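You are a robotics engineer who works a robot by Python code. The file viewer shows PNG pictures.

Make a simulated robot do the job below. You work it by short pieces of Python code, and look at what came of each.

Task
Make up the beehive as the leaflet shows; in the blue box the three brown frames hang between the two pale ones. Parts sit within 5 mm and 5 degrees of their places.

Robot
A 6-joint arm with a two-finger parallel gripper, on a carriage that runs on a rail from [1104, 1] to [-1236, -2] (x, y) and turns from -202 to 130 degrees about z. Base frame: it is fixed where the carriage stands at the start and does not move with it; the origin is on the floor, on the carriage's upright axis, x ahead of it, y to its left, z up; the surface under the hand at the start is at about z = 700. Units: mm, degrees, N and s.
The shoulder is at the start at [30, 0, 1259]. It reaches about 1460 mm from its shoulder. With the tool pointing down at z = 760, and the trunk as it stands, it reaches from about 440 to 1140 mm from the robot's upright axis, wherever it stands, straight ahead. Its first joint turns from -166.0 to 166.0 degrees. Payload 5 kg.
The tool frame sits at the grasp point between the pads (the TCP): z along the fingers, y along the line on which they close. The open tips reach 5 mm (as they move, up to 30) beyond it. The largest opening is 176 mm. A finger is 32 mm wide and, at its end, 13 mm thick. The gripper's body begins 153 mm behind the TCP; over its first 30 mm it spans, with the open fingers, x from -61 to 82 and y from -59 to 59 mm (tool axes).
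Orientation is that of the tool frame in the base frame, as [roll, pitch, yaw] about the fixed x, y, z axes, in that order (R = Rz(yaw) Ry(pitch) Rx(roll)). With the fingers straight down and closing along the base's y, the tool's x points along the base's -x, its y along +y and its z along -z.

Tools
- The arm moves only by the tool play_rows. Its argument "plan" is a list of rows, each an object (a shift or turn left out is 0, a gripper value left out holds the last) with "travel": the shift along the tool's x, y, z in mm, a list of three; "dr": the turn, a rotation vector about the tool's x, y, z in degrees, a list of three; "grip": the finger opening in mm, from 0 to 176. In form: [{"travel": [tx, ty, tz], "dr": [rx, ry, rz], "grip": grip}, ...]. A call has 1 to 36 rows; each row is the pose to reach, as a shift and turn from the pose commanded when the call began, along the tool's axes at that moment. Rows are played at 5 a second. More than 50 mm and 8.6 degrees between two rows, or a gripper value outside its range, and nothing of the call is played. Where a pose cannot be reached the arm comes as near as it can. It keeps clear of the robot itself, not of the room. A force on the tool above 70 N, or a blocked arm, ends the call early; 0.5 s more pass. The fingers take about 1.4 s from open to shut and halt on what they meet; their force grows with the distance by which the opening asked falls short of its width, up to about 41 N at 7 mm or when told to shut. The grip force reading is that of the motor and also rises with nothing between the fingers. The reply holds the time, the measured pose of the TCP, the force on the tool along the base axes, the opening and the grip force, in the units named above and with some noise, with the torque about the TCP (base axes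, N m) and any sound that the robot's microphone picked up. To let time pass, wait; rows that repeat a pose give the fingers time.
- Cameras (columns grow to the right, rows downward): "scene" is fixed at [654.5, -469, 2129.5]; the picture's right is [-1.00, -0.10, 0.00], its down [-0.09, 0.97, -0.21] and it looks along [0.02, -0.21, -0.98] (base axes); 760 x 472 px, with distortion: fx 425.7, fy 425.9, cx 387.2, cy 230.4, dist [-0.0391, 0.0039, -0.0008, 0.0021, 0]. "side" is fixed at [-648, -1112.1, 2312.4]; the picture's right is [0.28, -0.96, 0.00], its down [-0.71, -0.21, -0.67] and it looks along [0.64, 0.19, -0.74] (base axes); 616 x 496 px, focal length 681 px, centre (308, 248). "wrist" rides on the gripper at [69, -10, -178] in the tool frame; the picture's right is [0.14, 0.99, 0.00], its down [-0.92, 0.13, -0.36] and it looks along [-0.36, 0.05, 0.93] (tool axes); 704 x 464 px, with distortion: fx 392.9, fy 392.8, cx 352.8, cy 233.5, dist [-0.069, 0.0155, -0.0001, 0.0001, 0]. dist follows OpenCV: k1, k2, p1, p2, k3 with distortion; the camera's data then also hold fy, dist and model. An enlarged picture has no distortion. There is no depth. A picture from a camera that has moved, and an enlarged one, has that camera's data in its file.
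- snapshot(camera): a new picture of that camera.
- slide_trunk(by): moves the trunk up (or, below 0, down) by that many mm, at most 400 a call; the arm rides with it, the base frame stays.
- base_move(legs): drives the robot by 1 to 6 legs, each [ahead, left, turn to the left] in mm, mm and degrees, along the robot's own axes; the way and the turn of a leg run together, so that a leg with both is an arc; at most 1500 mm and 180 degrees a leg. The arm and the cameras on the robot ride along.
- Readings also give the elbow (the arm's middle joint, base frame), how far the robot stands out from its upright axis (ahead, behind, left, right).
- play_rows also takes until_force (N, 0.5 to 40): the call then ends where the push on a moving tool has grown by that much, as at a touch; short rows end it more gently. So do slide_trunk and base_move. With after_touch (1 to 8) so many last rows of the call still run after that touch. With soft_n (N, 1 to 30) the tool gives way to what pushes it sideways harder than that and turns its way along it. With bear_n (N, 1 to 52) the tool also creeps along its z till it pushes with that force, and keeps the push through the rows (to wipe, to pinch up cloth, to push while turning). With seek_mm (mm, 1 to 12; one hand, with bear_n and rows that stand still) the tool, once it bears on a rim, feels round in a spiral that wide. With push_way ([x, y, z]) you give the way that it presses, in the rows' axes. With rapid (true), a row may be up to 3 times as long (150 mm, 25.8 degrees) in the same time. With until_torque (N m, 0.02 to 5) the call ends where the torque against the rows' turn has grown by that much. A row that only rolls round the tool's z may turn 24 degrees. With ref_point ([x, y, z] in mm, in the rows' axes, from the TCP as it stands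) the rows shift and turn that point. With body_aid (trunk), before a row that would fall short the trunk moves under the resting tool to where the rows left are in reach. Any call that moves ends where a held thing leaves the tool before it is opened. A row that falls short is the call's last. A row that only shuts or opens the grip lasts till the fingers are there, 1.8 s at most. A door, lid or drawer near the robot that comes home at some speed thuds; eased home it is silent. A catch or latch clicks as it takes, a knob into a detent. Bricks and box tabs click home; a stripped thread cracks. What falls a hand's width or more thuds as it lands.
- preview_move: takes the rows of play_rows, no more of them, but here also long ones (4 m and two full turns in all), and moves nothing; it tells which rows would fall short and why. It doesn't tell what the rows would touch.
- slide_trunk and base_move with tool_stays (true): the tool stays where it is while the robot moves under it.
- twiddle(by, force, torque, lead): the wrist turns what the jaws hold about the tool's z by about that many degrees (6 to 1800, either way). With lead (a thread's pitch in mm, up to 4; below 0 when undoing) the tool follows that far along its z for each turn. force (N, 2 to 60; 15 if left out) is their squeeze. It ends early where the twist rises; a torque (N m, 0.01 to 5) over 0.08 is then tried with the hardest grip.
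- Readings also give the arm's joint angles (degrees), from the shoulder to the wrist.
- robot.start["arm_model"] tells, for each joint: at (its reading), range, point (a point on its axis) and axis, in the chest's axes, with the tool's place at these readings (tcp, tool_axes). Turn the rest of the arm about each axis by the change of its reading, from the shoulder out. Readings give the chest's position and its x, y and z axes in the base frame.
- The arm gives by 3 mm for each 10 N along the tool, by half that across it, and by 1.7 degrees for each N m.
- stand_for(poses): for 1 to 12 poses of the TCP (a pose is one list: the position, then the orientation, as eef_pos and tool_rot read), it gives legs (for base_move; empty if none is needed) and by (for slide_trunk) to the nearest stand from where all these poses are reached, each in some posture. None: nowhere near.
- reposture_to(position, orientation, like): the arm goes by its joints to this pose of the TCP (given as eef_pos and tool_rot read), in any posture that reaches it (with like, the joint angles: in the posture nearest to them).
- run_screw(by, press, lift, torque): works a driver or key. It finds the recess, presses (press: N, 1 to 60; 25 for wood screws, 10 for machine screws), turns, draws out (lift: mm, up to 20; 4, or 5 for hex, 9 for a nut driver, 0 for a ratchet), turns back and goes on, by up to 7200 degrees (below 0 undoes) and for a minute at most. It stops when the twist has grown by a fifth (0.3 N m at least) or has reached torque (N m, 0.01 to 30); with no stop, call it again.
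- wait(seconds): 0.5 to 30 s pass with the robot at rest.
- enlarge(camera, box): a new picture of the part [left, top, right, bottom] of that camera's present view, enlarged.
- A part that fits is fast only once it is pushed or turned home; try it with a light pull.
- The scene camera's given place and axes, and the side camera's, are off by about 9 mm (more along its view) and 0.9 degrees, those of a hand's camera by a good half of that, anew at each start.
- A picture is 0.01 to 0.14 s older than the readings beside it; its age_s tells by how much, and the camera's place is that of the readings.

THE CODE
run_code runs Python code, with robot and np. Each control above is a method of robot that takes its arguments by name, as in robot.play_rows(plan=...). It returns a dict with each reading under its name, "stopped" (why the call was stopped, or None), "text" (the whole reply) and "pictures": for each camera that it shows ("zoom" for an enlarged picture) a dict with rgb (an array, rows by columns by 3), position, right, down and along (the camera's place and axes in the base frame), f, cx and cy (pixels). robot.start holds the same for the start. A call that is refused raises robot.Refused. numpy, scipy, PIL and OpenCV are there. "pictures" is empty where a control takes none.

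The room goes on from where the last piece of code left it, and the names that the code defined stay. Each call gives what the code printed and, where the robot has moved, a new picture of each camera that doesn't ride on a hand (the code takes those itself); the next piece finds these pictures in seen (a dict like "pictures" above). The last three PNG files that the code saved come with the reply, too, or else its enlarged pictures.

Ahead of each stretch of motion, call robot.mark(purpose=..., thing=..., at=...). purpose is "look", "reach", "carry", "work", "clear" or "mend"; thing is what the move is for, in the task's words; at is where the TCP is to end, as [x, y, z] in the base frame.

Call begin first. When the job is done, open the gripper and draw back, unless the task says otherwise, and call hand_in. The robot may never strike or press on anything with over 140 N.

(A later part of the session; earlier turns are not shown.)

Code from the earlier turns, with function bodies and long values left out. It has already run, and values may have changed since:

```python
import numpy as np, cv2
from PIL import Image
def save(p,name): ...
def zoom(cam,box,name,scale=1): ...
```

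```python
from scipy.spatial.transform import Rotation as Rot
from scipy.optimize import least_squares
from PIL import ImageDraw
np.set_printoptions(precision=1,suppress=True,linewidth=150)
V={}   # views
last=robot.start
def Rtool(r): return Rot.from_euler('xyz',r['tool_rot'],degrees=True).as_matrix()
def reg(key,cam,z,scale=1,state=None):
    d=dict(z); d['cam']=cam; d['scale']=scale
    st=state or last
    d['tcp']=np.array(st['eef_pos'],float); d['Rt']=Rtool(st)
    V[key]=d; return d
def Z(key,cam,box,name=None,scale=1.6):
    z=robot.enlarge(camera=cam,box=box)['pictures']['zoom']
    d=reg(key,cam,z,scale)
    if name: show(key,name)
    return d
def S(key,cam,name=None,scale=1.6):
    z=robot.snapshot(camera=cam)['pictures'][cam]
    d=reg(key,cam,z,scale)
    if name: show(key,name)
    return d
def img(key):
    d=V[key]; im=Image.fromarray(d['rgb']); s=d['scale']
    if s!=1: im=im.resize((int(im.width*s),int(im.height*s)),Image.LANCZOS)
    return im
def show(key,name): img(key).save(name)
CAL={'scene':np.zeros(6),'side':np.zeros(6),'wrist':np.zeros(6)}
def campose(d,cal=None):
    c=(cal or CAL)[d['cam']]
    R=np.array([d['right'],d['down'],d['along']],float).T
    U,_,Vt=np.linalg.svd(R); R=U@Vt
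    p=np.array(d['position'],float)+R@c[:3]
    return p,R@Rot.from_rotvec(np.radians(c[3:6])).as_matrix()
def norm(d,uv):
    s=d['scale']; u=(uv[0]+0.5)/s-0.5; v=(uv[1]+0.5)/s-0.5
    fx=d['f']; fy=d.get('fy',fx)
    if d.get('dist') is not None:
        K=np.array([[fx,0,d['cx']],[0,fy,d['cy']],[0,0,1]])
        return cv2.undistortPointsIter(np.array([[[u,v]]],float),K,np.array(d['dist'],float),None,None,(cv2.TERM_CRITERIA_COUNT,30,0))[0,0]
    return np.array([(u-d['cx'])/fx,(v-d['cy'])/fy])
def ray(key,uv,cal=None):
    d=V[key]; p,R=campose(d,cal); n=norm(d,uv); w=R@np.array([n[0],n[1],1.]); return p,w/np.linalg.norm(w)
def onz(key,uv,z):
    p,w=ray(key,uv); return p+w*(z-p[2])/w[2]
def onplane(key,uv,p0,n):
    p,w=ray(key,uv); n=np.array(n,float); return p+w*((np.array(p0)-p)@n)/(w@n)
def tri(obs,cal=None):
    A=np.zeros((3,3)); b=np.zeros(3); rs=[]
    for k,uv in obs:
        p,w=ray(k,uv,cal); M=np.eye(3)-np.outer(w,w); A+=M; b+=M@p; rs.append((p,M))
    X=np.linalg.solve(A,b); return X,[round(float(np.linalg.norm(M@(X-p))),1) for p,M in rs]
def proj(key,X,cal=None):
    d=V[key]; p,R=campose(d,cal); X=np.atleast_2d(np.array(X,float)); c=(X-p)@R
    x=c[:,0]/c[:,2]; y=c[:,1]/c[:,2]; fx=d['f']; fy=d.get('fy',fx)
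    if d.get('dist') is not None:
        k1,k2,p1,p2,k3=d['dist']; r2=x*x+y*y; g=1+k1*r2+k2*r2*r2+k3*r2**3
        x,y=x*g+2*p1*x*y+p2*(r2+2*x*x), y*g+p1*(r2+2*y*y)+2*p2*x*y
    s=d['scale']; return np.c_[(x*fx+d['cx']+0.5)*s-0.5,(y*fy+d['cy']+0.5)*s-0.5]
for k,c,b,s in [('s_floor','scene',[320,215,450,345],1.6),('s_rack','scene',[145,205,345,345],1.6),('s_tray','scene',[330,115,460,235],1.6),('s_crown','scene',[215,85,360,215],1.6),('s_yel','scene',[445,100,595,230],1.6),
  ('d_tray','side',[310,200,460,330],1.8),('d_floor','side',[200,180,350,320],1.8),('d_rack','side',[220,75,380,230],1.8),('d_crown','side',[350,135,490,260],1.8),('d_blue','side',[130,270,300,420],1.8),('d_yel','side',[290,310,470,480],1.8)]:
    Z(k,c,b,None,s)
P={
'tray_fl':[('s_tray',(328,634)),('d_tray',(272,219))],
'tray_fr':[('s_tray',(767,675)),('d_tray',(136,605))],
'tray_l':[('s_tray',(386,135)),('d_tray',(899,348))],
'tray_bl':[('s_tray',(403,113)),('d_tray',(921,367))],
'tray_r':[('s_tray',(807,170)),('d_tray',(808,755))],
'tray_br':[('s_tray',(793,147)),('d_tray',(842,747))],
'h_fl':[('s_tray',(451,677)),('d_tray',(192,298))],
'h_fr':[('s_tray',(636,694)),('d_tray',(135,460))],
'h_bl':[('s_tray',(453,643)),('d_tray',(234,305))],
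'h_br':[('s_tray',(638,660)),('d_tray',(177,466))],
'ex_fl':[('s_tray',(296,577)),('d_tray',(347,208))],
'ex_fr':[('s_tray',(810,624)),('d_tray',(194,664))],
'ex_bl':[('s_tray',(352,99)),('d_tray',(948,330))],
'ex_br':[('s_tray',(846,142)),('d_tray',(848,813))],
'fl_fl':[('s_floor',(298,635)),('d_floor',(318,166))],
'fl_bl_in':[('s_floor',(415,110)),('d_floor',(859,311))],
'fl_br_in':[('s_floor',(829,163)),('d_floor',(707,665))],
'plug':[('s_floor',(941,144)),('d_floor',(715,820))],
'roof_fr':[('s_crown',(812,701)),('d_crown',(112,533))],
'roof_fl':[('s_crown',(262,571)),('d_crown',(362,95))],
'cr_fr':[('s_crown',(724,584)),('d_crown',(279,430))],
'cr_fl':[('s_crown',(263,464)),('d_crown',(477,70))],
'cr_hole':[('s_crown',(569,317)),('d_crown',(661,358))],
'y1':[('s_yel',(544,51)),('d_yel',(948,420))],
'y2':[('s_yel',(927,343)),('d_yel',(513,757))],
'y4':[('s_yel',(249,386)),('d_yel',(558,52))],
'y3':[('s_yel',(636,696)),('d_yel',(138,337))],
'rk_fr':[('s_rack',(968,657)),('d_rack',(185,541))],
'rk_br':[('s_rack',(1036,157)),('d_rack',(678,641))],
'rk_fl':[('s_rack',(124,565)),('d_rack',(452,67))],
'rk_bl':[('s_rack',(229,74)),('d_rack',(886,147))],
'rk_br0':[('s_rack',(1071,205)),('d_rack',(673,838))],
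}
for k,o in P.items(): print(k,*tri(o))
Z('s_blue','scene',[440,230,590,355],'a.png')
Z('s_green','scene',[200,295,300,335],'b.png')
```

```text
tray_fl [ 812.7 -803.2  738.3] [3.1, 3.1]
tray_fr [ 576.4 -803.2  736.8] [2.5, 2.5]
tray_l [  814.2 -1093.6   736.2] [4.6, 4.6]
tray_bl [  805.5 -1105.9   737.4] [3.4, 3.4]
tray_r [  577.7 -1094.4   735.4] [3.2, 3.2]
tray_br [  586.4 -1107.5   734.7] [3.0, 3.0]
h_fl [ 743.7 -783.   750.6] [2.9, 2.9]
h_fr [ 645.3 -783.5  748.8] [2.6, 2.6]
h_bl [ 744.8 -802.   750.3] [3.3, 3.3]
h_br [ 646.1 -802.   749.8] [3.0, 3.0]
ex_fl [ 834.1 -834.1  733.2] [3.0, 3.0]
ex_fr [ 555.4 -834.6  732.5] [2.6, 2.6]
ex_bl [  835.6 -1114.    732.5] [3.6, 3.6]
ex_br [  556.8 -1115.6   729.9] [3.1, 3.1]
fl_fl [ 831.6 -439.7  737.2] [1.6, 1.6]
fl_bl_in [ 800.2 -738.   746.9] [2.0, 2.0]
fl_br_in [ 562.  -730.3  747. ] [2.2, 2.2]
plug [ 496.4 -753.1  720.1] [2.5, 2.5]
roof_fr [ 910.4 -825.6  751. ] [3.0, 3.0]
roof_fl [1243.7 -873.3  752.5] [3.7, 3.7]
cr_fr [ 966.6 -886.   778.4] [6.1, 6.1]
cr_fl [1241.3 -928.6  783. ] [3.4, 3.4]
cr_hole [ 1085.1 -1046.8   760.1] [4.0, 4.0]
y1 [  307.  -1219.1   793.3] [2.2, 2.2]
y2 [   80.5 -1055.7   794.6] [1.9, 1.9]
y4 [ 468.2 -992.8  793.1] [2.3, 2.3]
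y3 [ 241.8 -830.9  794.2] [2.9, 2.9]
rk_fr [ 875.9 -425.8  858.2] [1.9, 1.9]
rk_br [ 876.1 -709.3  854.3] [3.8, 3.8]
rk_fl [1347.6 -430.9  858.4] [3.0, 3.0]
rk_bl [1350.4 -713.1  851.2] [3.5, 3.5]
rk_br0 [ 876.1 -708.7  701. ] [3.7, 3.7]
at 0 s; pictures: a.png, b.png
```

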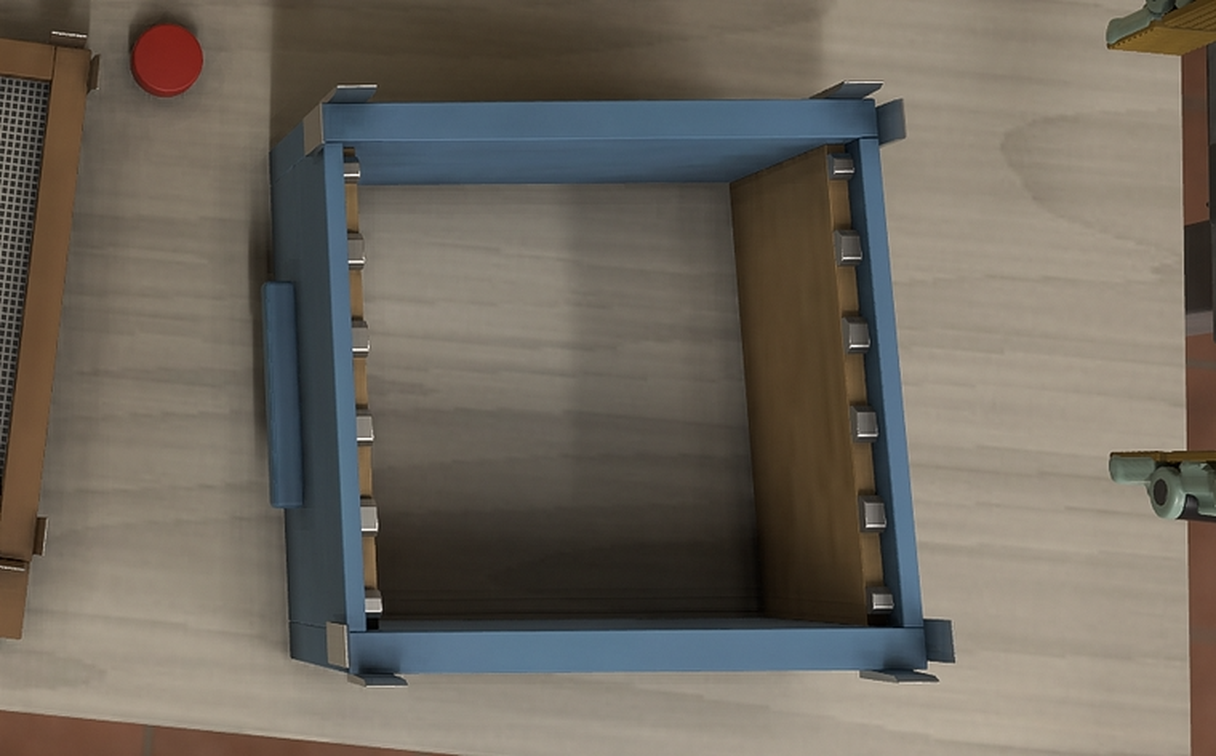

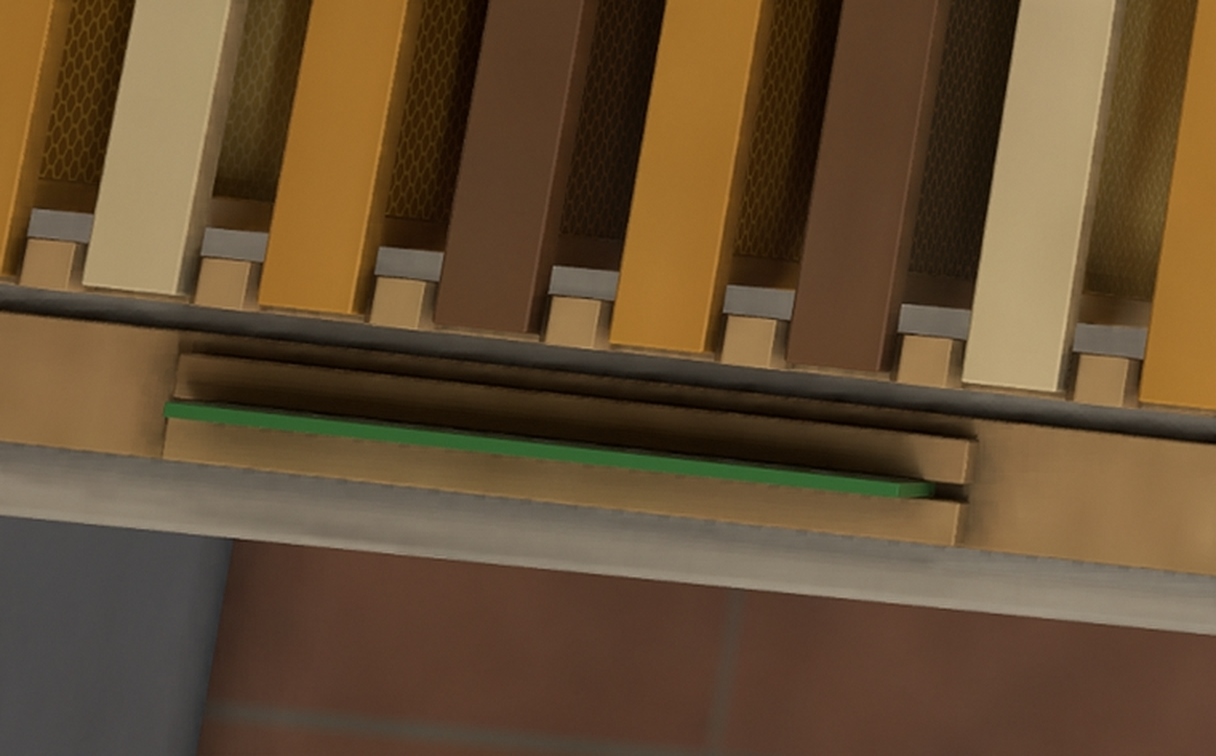

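```python
Z('w0_a','wrist',[220,150,580,464],'a.png',1.7)
Z('w0_b','wrist',[0,250,320,464],'b.png',1.7)
Z('w0_c','wrist',[0,60,300,300],'c.png',1.7)
```

```text
at 0 s; pictures: a.png, b.png, c.png
```

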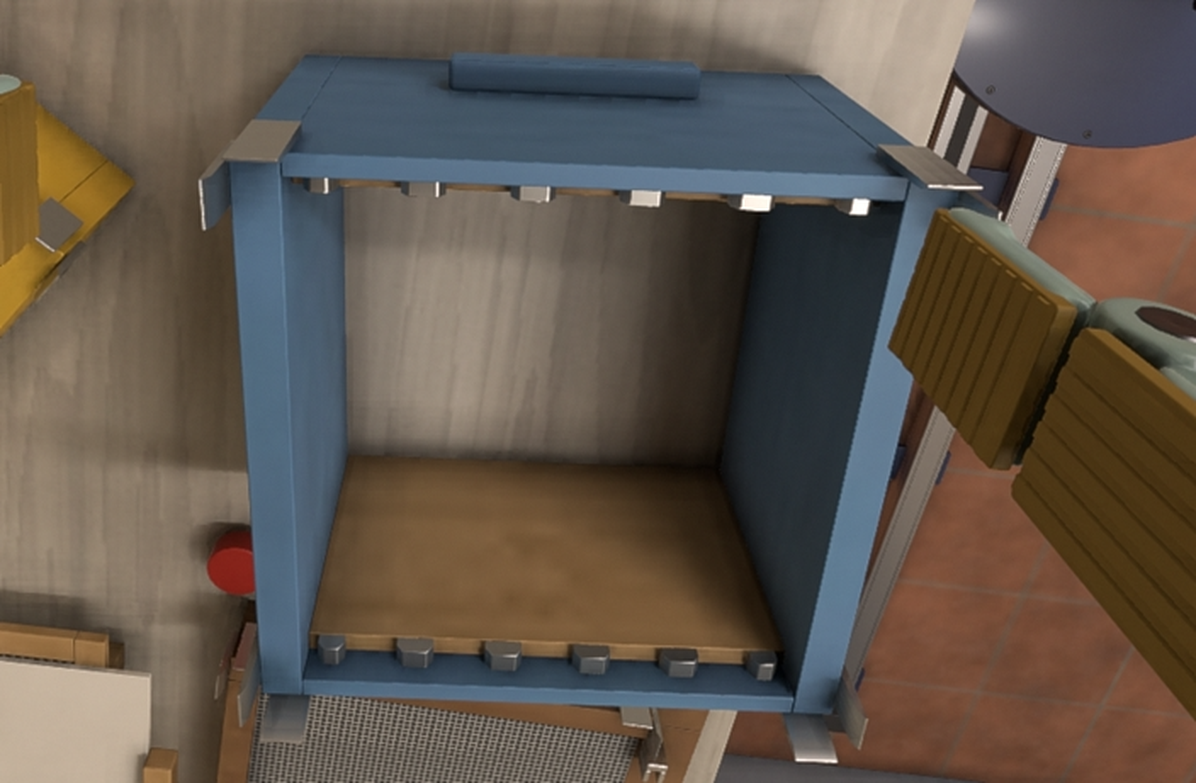

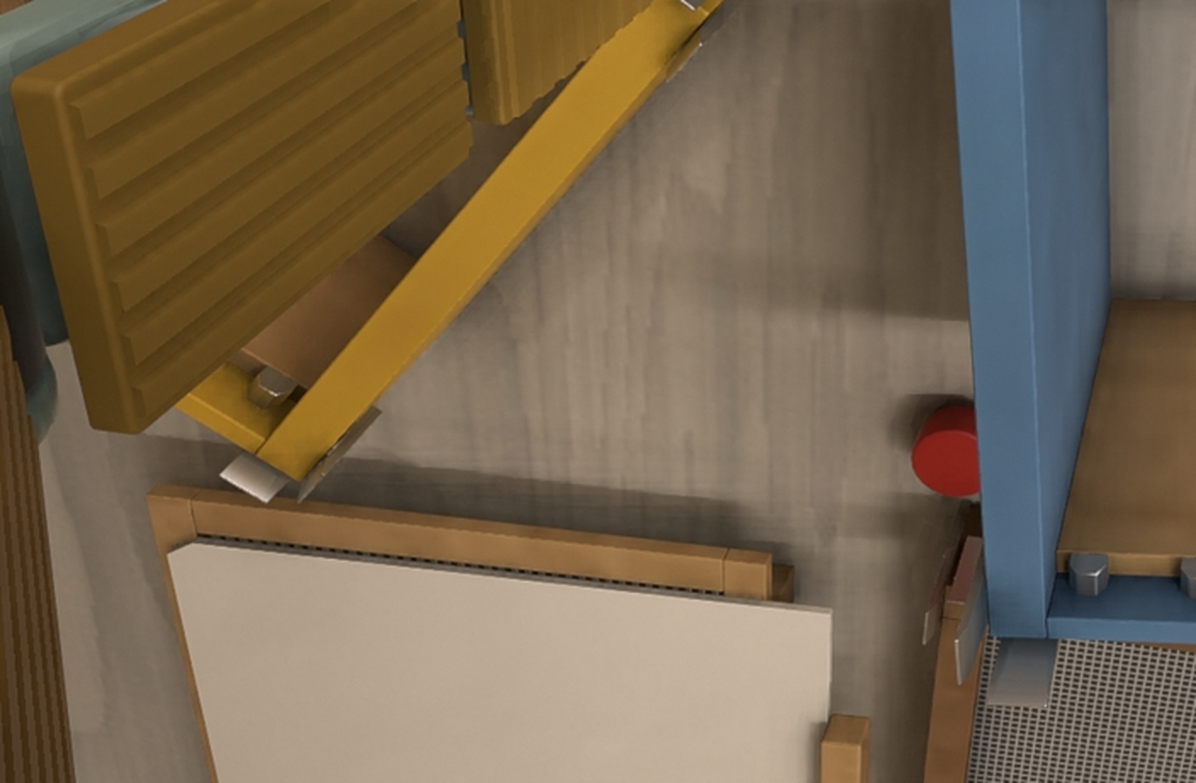

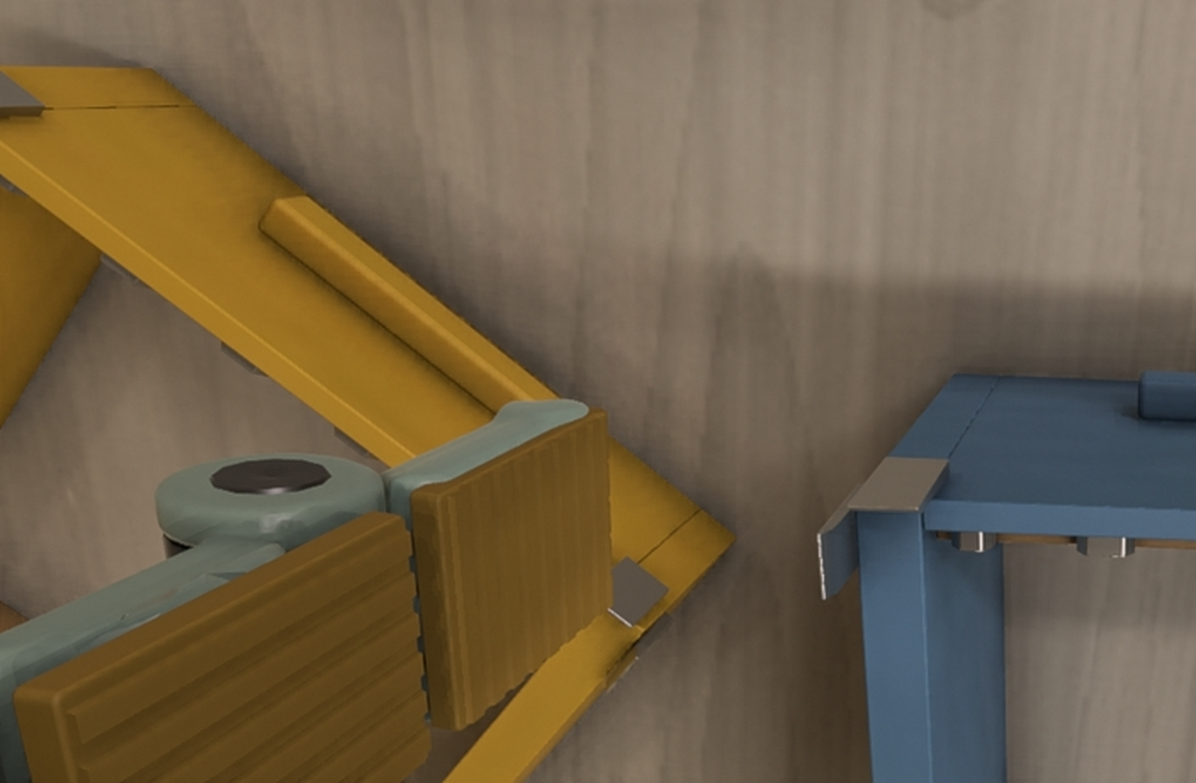

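```python
Z('s_grip','scene',[585,200,725,330],'a.png',1.6)
Z('d_shelf','side',[410,160,570,350],'b.png',1.8)
Z('s_all','scene',[130,30,630,380],'c.png',1.6)
```

```text
at 0 s; pictures: a.png, b.png, c.png
```

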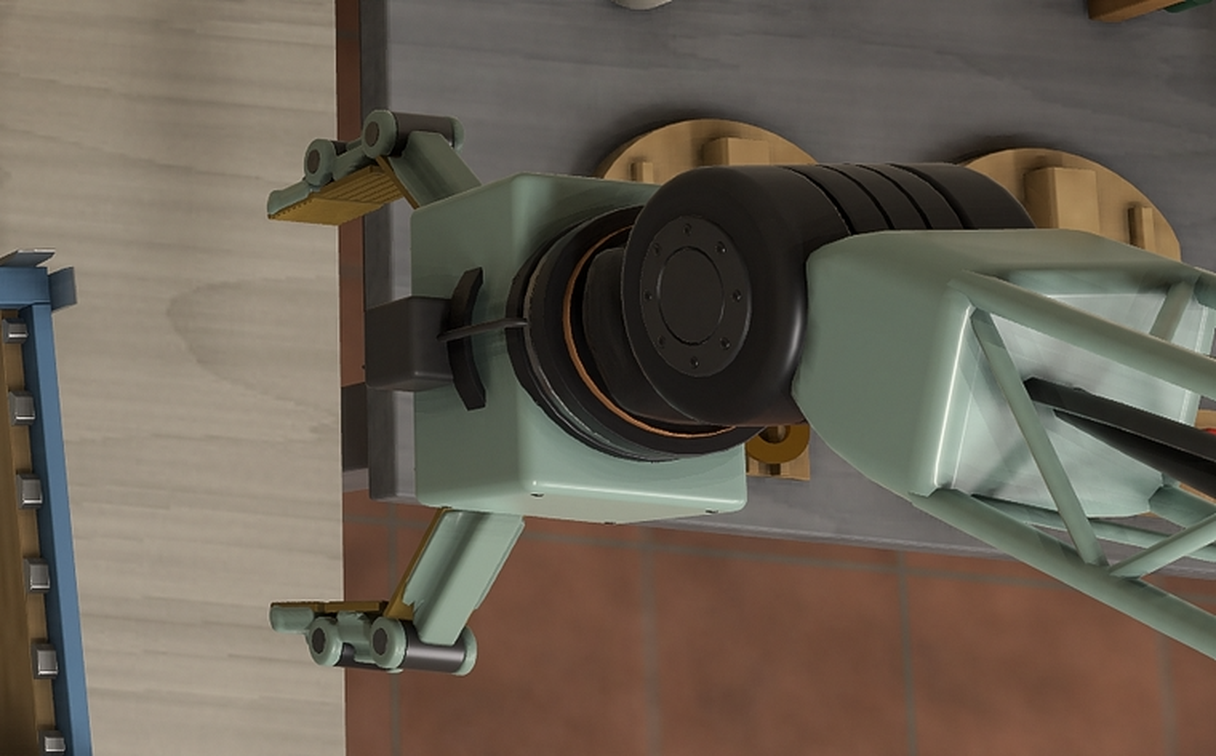

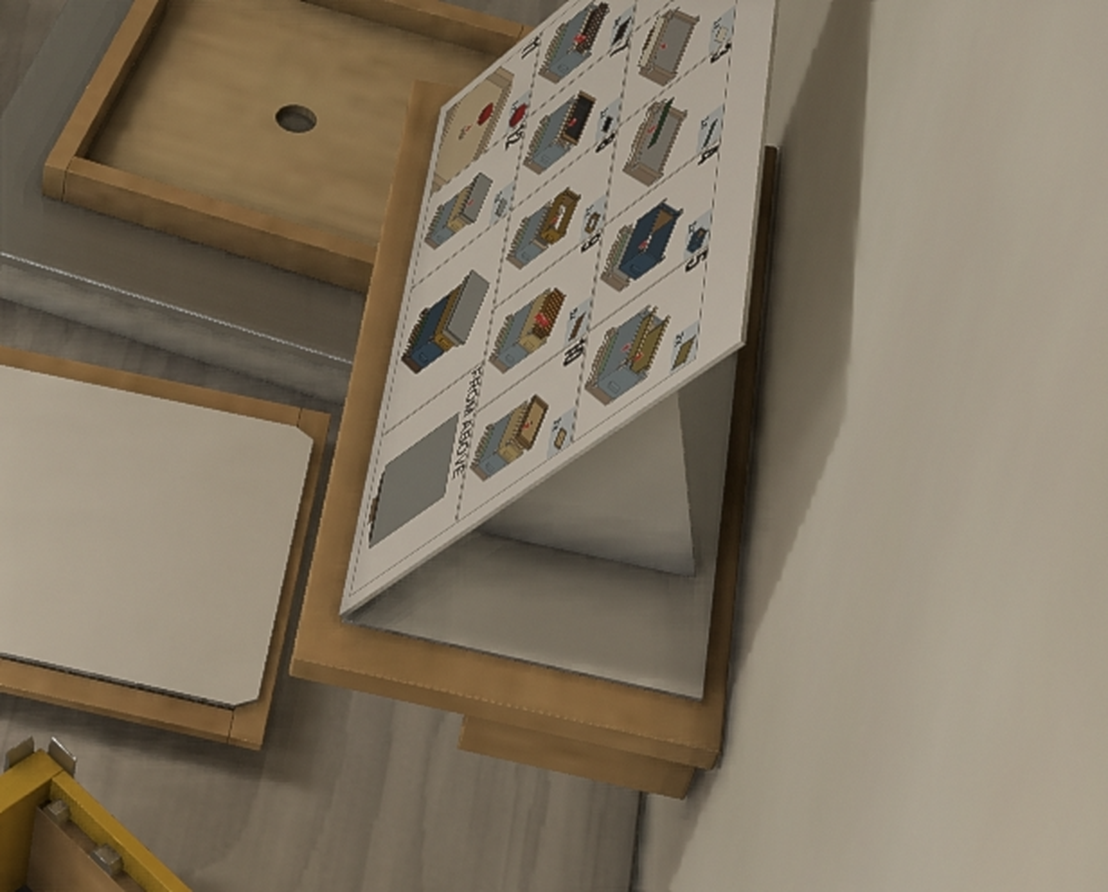

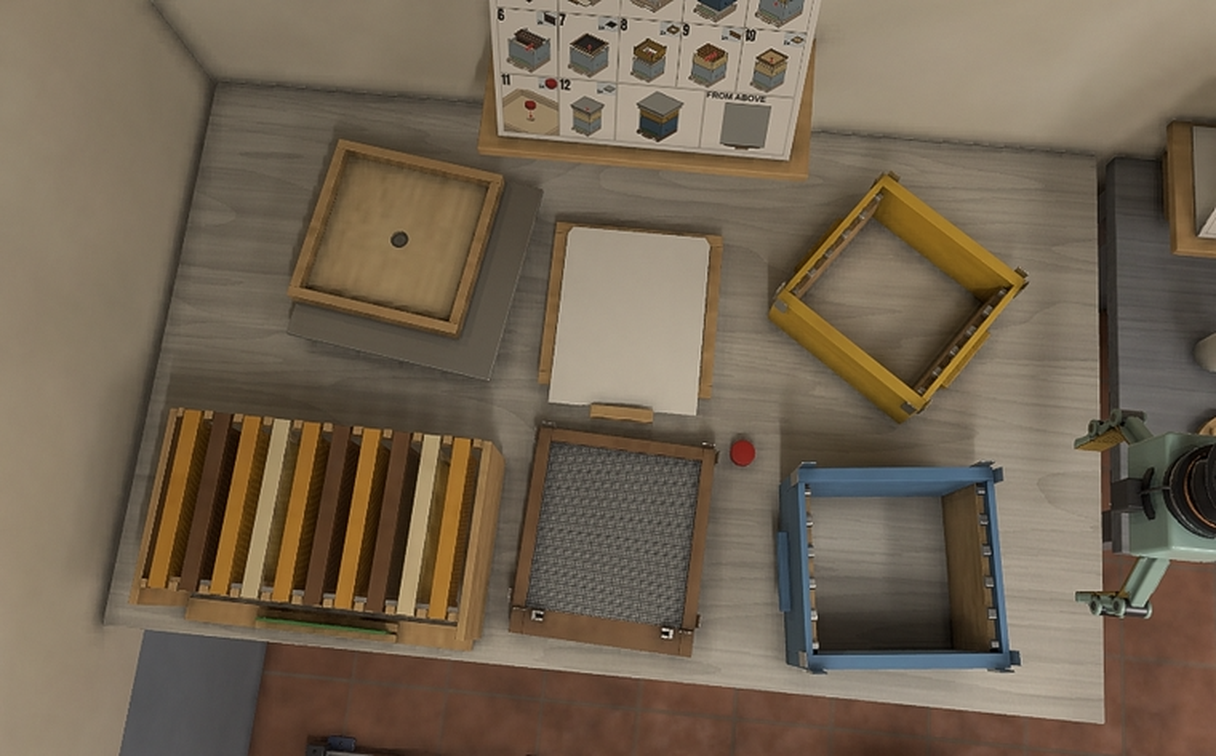

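```python
P.update({
'b_in_mm':[('s_blue',(859,139)),('w0_a',(281,177)),('d_blue',(742,628))],
'b_in_mp':[('s_blue',(903,627)),('w0_a',(904,200)),('d_blue',(180,543))],
'b_in_pm':[('s_blue',(342,143)),('w0_a',(305,678)),('d_blue',(876,137))],
'b_in_pp':[('s_blue',(366,630)),('w0_a',(793,696))],
'b_o_pm':[('s_blue',(322,103)),('w0_a',(263,693))],
'b_o_pp':[('s_blue',(351,673)),('w0_a',(833,712))],
'b_bot_mp':[('d_blue',(192,755)),('w0_a',(820,76))],
'b_bot_mm':[('d_blue',(803,855)),('w0_a',(305,56))],
'y3b':[('w0_c',(735,538)),('d_yel',(133,443)),('s_yel',(585,735))],
'y2b':[('w0_c',(152,68)),('d_yel',(502,857))],
'shelf_r':[('s_yel',(331,58)),('d_shelf',(294,659))],
'shelf_l':[('s_crown',(783,69)),('d_shelf',(415,82))],
})
P['tray_fr'].append(('w0_b',(831,609))); P['tray_r'].append(('w0_b',(203,543))); P['tray_br'].append(('w0_b',(168,553)))
P['ex_br'].append(('w0_b',(148,495))); P['y4'].append(('w0_b',(306,480)))
del P['cr_fr']
EXTRA=[]
def BA(P,verbose=True,extra=None):
    names=list(P); X0=np.array([tri(P[n])[0] for n in names])
    cams=['scene','side','wrist']
    sig={'scene':np.array([5,5,8,.5,.5,.5]),'side':np.array([5,5,8,.5,.5,.5]),'wrist':np.array([2.5,2.5,4,.3,.3,.3])}
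    def f(x):
        cal={c:x[6*i:6*i+6] for i,c in enumerate(cams)}; X=x[18:].reshape(-1,3); res=[]
        for n,Xi in zip(names,X):
            for k,uv in P[n]:
                res+=list((proj(k,Xi,cal)[0]-uv)/1.5)
        for c in cams: res+=list(cal[c]/sig[c])
        D=dict(zip(names,X))
        for e in EXTRA: res+=list(np.atleast_1d(e(D,cal)))
        return np.array(res)
    s=least_squares(f,np.r_[np.concatenate([CAL[c] for c in cams]),X0.ravel()],loss='soft_l1',x_scale='jac',max_nfev=30)
    for i,c in enumerate(cams): CAL[c]=s.x[6*i:6*i+6].copy()
    X=dict(zip(names,s.x[18:].reshape(-1,3)))
    for c in cams: print(c,np.round(CAL[c],2).tolist())
    if verbose:
        for n in names: print(n,X[n],[round(float(np.linalg.norm(proj(k,X[n])[0]-uv)),1) for k,uv in P[n]])
    return X
EXTRA=[lambda D,c:[(D[a][2]-D['b_bot_mp'][2])/0.5 for a in ['b_bot_mm','y3b','y2b','rk_br0']],
       lambda D,c:[(D[a][2]-D['rk_fr'][2])/0.7 for a in ['rk_br','rk_fl','rk_bl']],
       lambda D,c:[(D[a][2]-D['b_in_mm'][2])/0.5 for a in ['b_in_mp','b_in_pm','b_in_pp']],
       lambda D,c:[(D['b_bot_mp'][2]-700)/3]]
X=BA(P)
```

```text
scene [-2.7, -4.79, -7.89, -0.02, -0.05, 0.06]
side [0.03, -0.86, 5.24, 0.05, -0.01, -0.01]
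wrist [0.73, -1.75, 2.89, -0.33, -0.32, -0.31]
tray_fl [ 816.1 -804.5  740.5] [0.4, 0.4]
tray_fr [ 578.9 -804.8  739.1] [0.4, 1.5, 2.0]
tray_l [  816.7 -1094.9   740.6] [2.7, 1.5]
tray_bl [  808.  -1106.9   741.4] [0.4, 0.3]
tray_r [  581.  -1095.    738.2] [2.7, 0.8, 3.9]
tray_br [  588.2 -1108.5   739.7] [1.0, 0.6, 1.2]
h_fl [ 746.9 -784.4  752.8] [0.3, 0.3]
h_fr [ 648.2 -784.8  751.4] [0.2, 0.2]
h_bl [ 748.  -803.4  752.7] [1.1, 0.9]
h_br [ 648.9 -803.4  752.5] [0.8, 0.7]
ex_fl [ 837.4 -835.4  735.5] [0.1, 0.1]
ex_fr [ 558.  -835.9  735.8] [0.2, 0.1]
ex_bl [  838.2 -1115.    736.5] [0.0, 0.0]
ex_br [  558.8 -1116.4   735.1] [0.6, 0.4, 0.5]
fl_fl [ 836.2 -440.2  736.8] [0.7, 0.7]
fl_bl_in [ 803.7 -739.1  748.5] [1.5, 1.2]
fl_br_in [ 564.7 -731.5  749.6] [0.1, 0.1]
plug [ 498.9 -754.4  723.2] [0.9, 0.7]
roof_fr [ 914.1 -826.9  753. ] [0.3, 0.3]
roof_fl [1248.4 -874.7  754.3] [0.3, 0.2]
cr_fl [1245.7 -929.9  785. ] [1.4, 1.0]
cr_hole [ 1088.4 -1048.    763.3] [0.2, 0.2]
y1 [  308.9 -1219.1   799. ] [1.8, 1.2]
y2 [   82.6 -1056.2   800.7] [0.6, 0.5]
y4 [ 470.9 -993.2  797.7] [1.8, 1.8, 2.1]
y3 [ 243.8 -832.3  799. ] [2.3, 1.8]
rk_fr [ 881.6 -425.9  855.6] [0.7, 1.4]
rk_br [ 879.9 -710.7  855.6] [1.6, 1.5]
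rk_fl [1356.8 -430.7  855.6] [0.1, 0.2]
rk_bl [1354.5 -714.2  855.3] [0.9, 3.3]
rk_br0 [ 880.5 -709.9  701.4] [1.7, 1.6]
b_in_mm [ 164.5 -719.1  864.5] [2.1, 1.3, 1.2]
b_in_mp [ 139.1 -479.3  864.4] [1.4, 1.2, 2.0]
b_in_pm [ 423.8 -691.   864.4] [0.5, 1.3, 0.9]
b_in_pp [ 399.2 -453.3  864.5] [0.3, 0.3]
b_o_pm [ 435.3 -710.7  864.9] [0.2, 0.2]
b_o_pp [ 405.5 -432.1  865.7] [1.0, 1.0]
b_bot_mp [ 126.6 -460.7  701.3] [0.9, 1.0]
b_bot_mm [ 155.9 -739.4  701.3] [0.8, 1.1]
y3b [ 242.8 -830.7  701.3] [2.1, 2.5, 0.8]
y2b [   80.2 -1058.    701.3] [1.0, 1.1]
shelf_r [  459.  -1123.1   945.6] [0.9, 0.9]
shelf_l [  938.2 -1122.7   946. ] [0.0, 0.1]
at 0 s; pictures: none, as the robot has not moved
```

```python
z=Z('L1','scene',[322,3,362,36],None,1)
print(z['f'],z['rgb'].shape)
def up(key,box,name,k):
    im=Image.fromarray(V[key]['rgb']).crop(box); im=im.resize((im.width*k,im.height*k),Image.BICUBIC); im.save(name)
Z('L1','scene',[324,5,358,34],'a.png',1.6)
Z('L2','scene',[353,7,387,36],'b.png',1.6)
Z('L3','scene',[382,9,416,38],'c.png',1.6)
```

```text
5897.6 (473, 760, 3)
at 0 s; pictures: a.png, b.png, c.png
```

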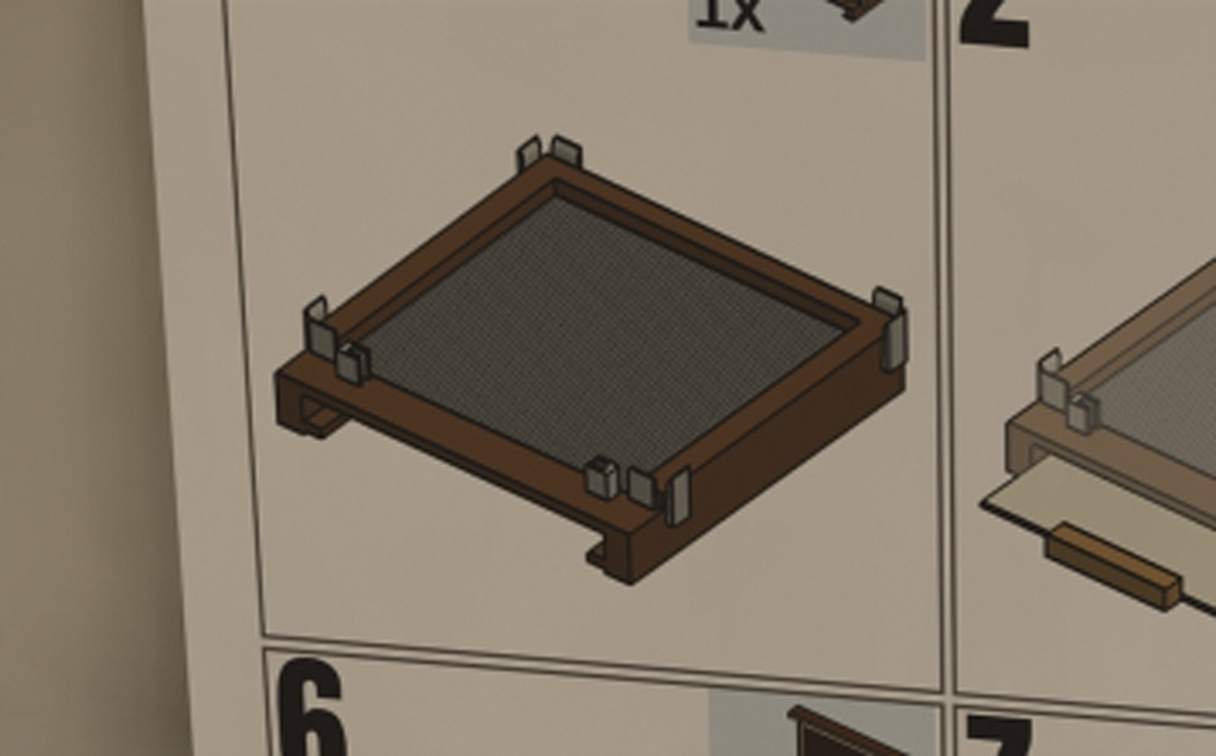

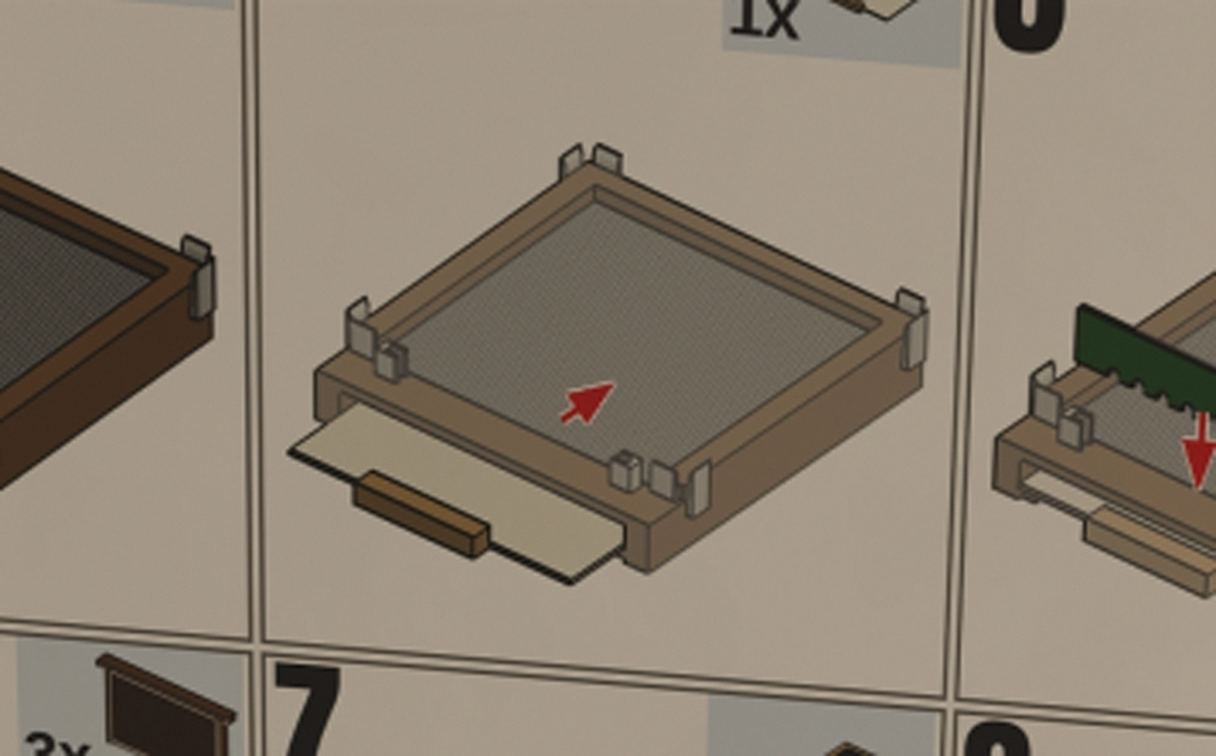

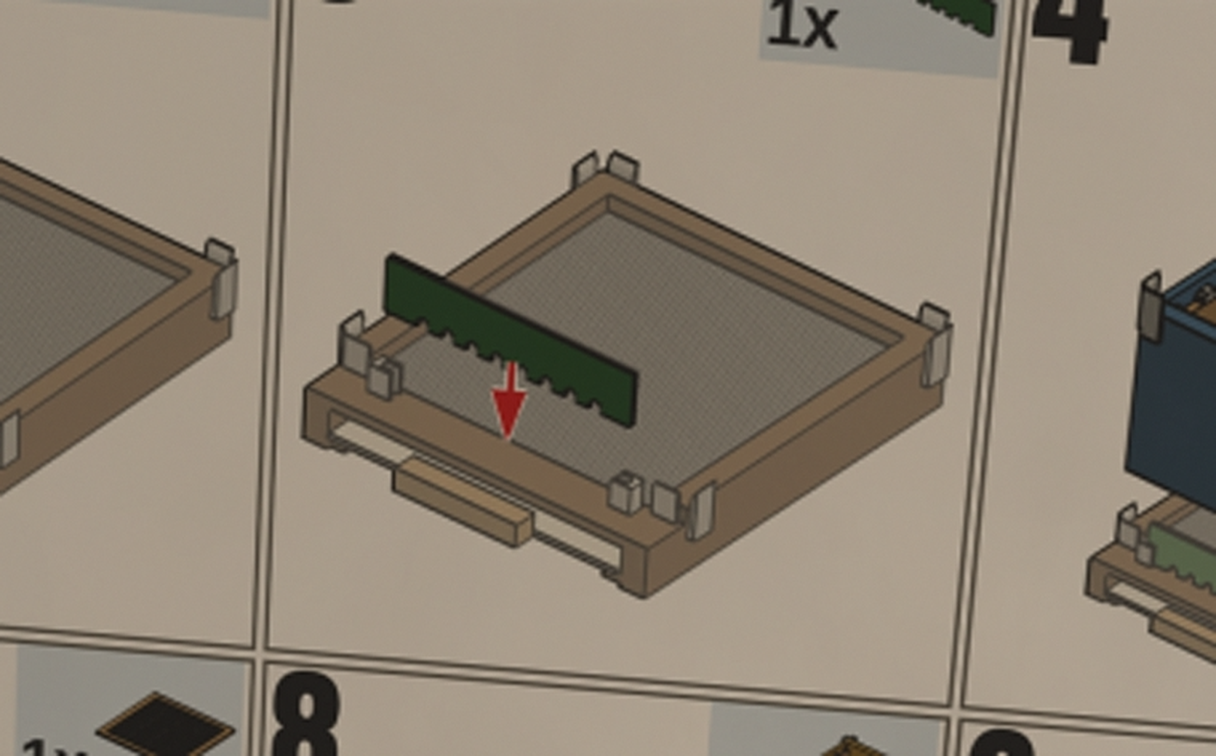

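```python
def totool(key,Xw):
    d=V[key]; return d['Rt'].T@(np.array(Xw)-d['tcp'])
def ontool(key,uv,axis,val):
    d=V[key]; n=d['Rt'][:,axis]; return totool(key,onplane(key,uv,d['tcp']+n*val,n))
print('pad -y', [ontool('w0_c',uv,1,-88) for uv in [(607,410),(611,605),(441,485),(460,728),(403,515),(430,760),(62,690)]])
print('pad +y', [ontool('w0_a',uv,1,88) for uv in [(937,211),(889,345),(1060,305),(993,467),(1083,330),(1012,490)]])
print('side knuckles',[ontool('d_blue',uv,0,18) for uv in [(714,447),(724,521),(697,582),(680,432),(560,328),(149,299),(178,382),(240,463)]])
print('scene knuckles',[ontool('s_grip',uv,0,-18) for uv in [(377,132),(319,161),(268,215),(386,642),(323,642),(271,605)]])
print('knuckle wrist',[ontool('w0_c',uv,0,18) for uv in [(270,475),(156,495),(383,485)]])
for uv in [(190,135),(525,215),(545,345),(600,45),(620,190),(215,265)]:
    print(uv,ontool('d_blue',uv,0,45),ontool('d_blue',uv,1,-59))
print([ontool('s_grip',uv,0,-50) for uv in [(412,210),(520,175),(415,500),(522,490)]])
AM=robot.start['arm_model']
JI=[0,1,3,4,5,6]
def fk_all(q7,chest):
    R=np.eye(3); t=np.zeros(3); pts=[]
    for i in range(7):
        a=np.array(AM['axis'][i]); p=np.array(AM['point'][i])
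        pts.append(R@p+t+chest)
        if np.linalg.norm(a)<.5: continue
        Ri=Rot.from_rotvec(a/np.linalg.norm(a)*np.radians(q7[i]-AM['at'][i])).as_matrix()
        t=t+R@(p-Ri@p); R=R@Ri
    return R@np.array(AM['tcp'])+t+chest, R@np.array(AM['tool_axes']).T, np.array(pts)
def ik(p,R,chest,q0):
    lo=np.array([AM['range'][i][0] for i in JI]); hi=np.array([AM['range'][i][1] for i in JI])
    def f(x):
        q=np.zeros(7); q[JI]=x; pp,RR,_=fk_all(q,np.array(chest,float))
        return np.r_[pp-p,300*Rot.from_matrix(RR@R.T).as_rotvec()]
    s=least_squares(f,np.clip(np.array(q0,float)[JI],lo+.1,hi-.1),bounds=(lo,hi))
    q=np.zeros(7); q[JI]=s.x; return q,np.linalg.norm(s.fun)
print(fk_all(AM['at'],np.array([0,0,1258.3]))[0])
print([m for m in dir(robot) if not m.startswith('_')])
```

```text
pad -y [array([ 12.1, -88. ,   2.9]), array([-19.9, -88. ,   2.2]), array([ 14. , -88. , -40.6]), array([-18.3, -88. , -40.9]), array([ 12.9, -88. , -48.1]), array([-19.1, -88. , -47.5]), array([ 13.6, -88. , -91.9])]
pad +y [array([14. , 88. , -5.5]), array([-16.2,  88. ,  -4.9]), array([ 15. ,  88. , -46.6]), array([-15. ,  88. , -46.6]), array([ 14.3,  88. , -53. ]), array([-14.9,  88. , -52.5])]
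side knuckles [array([  18. , -106.3,  -98.2]), array([  18. , -106.4,  -51.6]), array([ 18. , -92.5,  -5.1]), array([  18. ,  -94.1, -102.4]), array([  18. ,  -54.5, -148.6]), array([  18. ,  106.9, -103.3]), array([ 18. , 105.1, -52.7]), array([18. , 88.4, -6.9])]
scene knuckles [array([ -18. , -106.5,  -90.8]), array([ -18. , -104.4,  -41.8]), array([-18. , -88.7,   5.4]), array([-18. , 109.8, -91.3]), array([-18. , 109. , -40.6]), array([-18. ,  91.7,   5.1])]
knuckle wrist [array([ 18. , -97.7, -54. ]), array([  18. , -102.5,  -62.9]), array([ 18. , -87. , -52.6])]
(190, 135) [  45.    51.6 -249.7] [ 195.6  -59.  -472.1]
(525, 215) [  45.   -64.2 -249.8] [  35.9  -59.  -236.4]
(545, 345) [  45.   -63.  -178.6] [  37.9  -59.  -167.4]
(600, 45) [  45.   -99.2 -346.2] [ -32.6  -59.  -242.4]
(620, 190) [  45.   -98.7 -275.3] [ -31.6  -59.  -165. ]
(215, 265) [  45.    55.6 -178. ] [ 199.9  -59.  -422.6]
[array([ -50. ,  -52.5, -175.4]), array([ -50. ,  -51.4, -246.9]), array([ -50. ,   60.7, -173.5]), array([ -50. ,   62.4, -242.7])]
[ 100.6 -651.  1031.8]
['Refused', 'start']
at 0 s; pictures: none, as the robot has not moved
```

```python
def Rz(a): return Rot.from_euler('z',a,degrees=True).as_matrix()
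def Rax(ax,a): ax=np.array(ax,float); return Rot.from_rotvec(ax/np.linalg.norm(ax)*np.radians(a)).as_matrix()
R0=np.diag([-1.,1,-1])
def down(yaw): return Rz(yaw)@R0     # yaw 0: closing along y, camera on the -x side
def rv(R): return np.degrees(Rot.from_matrix(R).as_rotvec())
CMD={'R':down(0),'p':np.array(last['eef_pos'],float)}
def cur(): return np.array(last['eef_pos'],float),Rtool(last)
def brief(r):
    R=Rtool(r)
    print('t',r['time'],'pos',r['eef_pos'],'rot',r['tool_rot'],'F',r['wrist_force'],'T',r['ft_torque'],'w',r['grip_width'],'gf',r['grasp_force'],'stop',r['stopped'])
    ex=[l for l in r['text'].split('\n') if not l.startswith(('time','eef_pos','tool_rot','wrist_force','ft_torque','grip_width','grasp_force','joint angles','elbow','trunk travel','robot x','stands out','chest'))]
    if ex: print('   ',ex)
def W(p,R=None,g=None,v=45,b=40,w=7.5): return dict(p=np.array(p,float),R=R,g=g,v=v,b=b,w=w)
def mkpath(p0,Ra,wps,acc=14):
    Ps=[np.array(p0,float)]; Rs=[Ra]
    for w in wps: Ps.append(w['p']); Rs.append(w['R'] if w['R'] is not None else Rs[-1])
    n=len(wps); K=6.0
    dR=[Rot.from_matrix(Rs[i+1]@Rs[i].T).as_rotvec() for i in range(n)]
    L=[max(np.linalg.norm(Ps[i+1]-Ps[i]),K*np.degrees(np.linalg.norm(dR[i])),1e-3) for i in range(n)]
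    def at(i,t): return Ps[i]+t*(Ps[i+1]-Ps[i]),Rot.from_rotvec(dR[i]*t).as_matrix()@Rs[i]
    def lerp(a,b,t): return a[0]+t*(b[0]-a[0]),Rot.from_rotvec(t*Rot.from_matrix(b[1]@a[1].T).as_rotvec()).as_matrix()@a[1]
    bl=[0]+[min(wps[i]['b'],L[i]*(0.5 if i>0 else 0.9),L[i+1]*(0.5 if i+1<n-1 else 0.9)) for i in range(n-1)]+[0]
    S_=[]
    for i in range(n):
        t0=bl[i]/L[i]; t1=1-bl[i+1]/L[i]
        for t in np.linspace(t0,t1,max(2,int((t1-t0)*L[i]/1.0)+1)): S_.append((*at(i,t),i))
        if i<n-1 and bl[i+1]>0:
            a=at(i,t1); c=at(i+1,bl[i+1]/L[i+1]); m=at(i,1)
            for t in np.linspace(0,1,max(3,int(bl[i+1])))[1:-1]: S_.append((*lerp(lerp(a,m,t),lerp(m,c,t),t),i if t<.5 else i+1))
    N=len(S_); ds=np.zeros(N); vm=np.zeros(N)
    for k in range(1,N):
        dl=np.linalg.norm(S_[k][0]-S_[k-1][0]); da=np.linalg.norm(rv(S_[k][1]@S_[k-1][1].T)); w=wps[S_[k][2]]
        ds[k]=max(dl,K*da,1e-9); vm[k]=ds[k]/max(dl/w['v'],da/w['w'],1e-9) if ds[k]>1e-6 else w['v']
    vm[0]=1; vm[-1]=1
    for k in range(1,N): vm[k]=min(vm[k],np.sqrt(vm[k-1]**2+2*acc*ds[k]))
    for k in range(N-2,-1,-1): vm[k]=min(vm[k],np.sqrt(vm[k+1]**2+2*acc*ds[k+1]))
    T=np.r_[0,np.cumsum(ds[1:]/((vm[1:]+vm[:-1])/2))]
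    m=max(1,int(np.ceil(T[-1]))); out=[]
    for t in np.arange(1,m+1)*T[-1]/m:
        k=min(max(np.searchsorted(T,t),1),N-1); f=np.clip((t-T[k-1])/max(T[k]-T[k-1],1e-9),0,1)
        p,R=lerp(S_[k-1],S_[k],f); g=None
        for j in range(S_[k][2]+1):
            if wps[j]['g'] is not None: g=wps[j]['g']
        out.append((p,R,g))
    return out
def torows(pts,p0,Ra):
    Rc=CMD['R']; rows=[]
    for p,R,g in pts:
        row={'travel':[round(float(x),2) for x in Rc.T@(p-p0)],'dr':[round(float(x),3) for x in Rc.T@rv(R@Ra.T)]}
        if g is not None: row['grip']=float(g)
        rows.append(row)
    return rows
LOG=[]
def play(pts,p0,Ra,quiet=False,**kw):
    global last
    nch=int(np.ceil(len(pts)/36)); sz=int(np.ceil(len(pts)/nch))
    for c in range(nch):
        ch=pts[c*sz:(c+1)*sz]
        off=CMD['p']-np.array(last['eef_pos']); Roff=CMD['R']@Rtool(last).T
        r=robot.play_rows(plan=torows(ch,p0,Ra),**kw); last=r; LOG.append(r['text'])
        if r['stopped']:
            CMD['p']=np.array(r['eef_pos'])+off; CMD['R']=Roff@Rtool(r); break
        CMD['R']=ch[-1][1]@Ra.T@CMD['R']; CMD['p']=CMD['p']+ch[-1][0]-p0
        p0,Ra=ch[-1][0],ch[-1][1]
    if not quiet: brief(last)
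    return last
def go(wps,ref='meas',acc=14,hold=0,dry=False,**kw):
    p0,Ra=cur() if ref=='meas' else (CMD['p'].copy(),CMD['R'].copy())
    pts=mkpath(p0,Ra,wps,acc); pts+= [pts[-1]]*hold
    if dry:
        st=max(1,int(np.ceil(len(pts)/36))); sub=pts[::-1][::st][::-1]
        print(len(pts),'rows;',robot.preview_move(plan=torows(sub,p0,Ra))['text']); return pts
    return play(pts,p0,Ra,**kw)
def grip(g,n=1):
    global last
    last=robot.play_rows(plan=[{'grip':float(g)}]*n); brief(last); return last
def wait(s=0.5):
    global last
    last=robot.wait(seconds=s); brief(last); return last
wp=[W([560,-770,960],down(0),g=40,b=120),W([697.7,-794,850],down(0))]
pts=go(wp,dry=True)
robot.mark(purpose='reach',thing='white tray',at=[697.7,-794,770])
go(wp)
S('w1','wrist','a.png',1.7)
print(last['text'])
```

```text
18 rows; every row is in reach
t 4.2 pos [699.5, -793.3, 850.8] rot [-179.9, -0.4, 179.9] F [0.4, -0.6, 0.2] T [-0.07, 0.02, -0.01] w 40.0 gf 0.0 stop None
    ["joints allow a turn about the tool's z of: [220.0, -120.0]"]
time: 4.2
eef_pos: [699.5, -793.3, 850.8]
tool_rot: [-179.9, -0.4, 179.9]
wrist_force: [0.4, -0.6, 0.2]
ft_torque: [-0.07, 0.02, -0.01]
grip_width: 40.0
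grasp_force: 0.0
joint angles: [49.7, 71.5, 0.0, 54.2, -0.3, 54.4, -49.4]
elbow: [437.3, -480.8, 1422.2]
joints allow a turn about the tool's z of: [220.0, -120.0]
trunk travel left (down, up): [-226.0, 124.0]
robot x, y, heading: [1.6, 1.2, 0.2]
stands out: [1334.0, 1467.0, 350.0, 863.0]
chest position: [0.1, -0.2, 1258.3]
chest axes: [[1.0, 0.0, 0.0], [0.0, 1.0, -0.0001], [0.0, 0.0001, 1.0]]
at 4 s; pictures: scene, side, a.png
```

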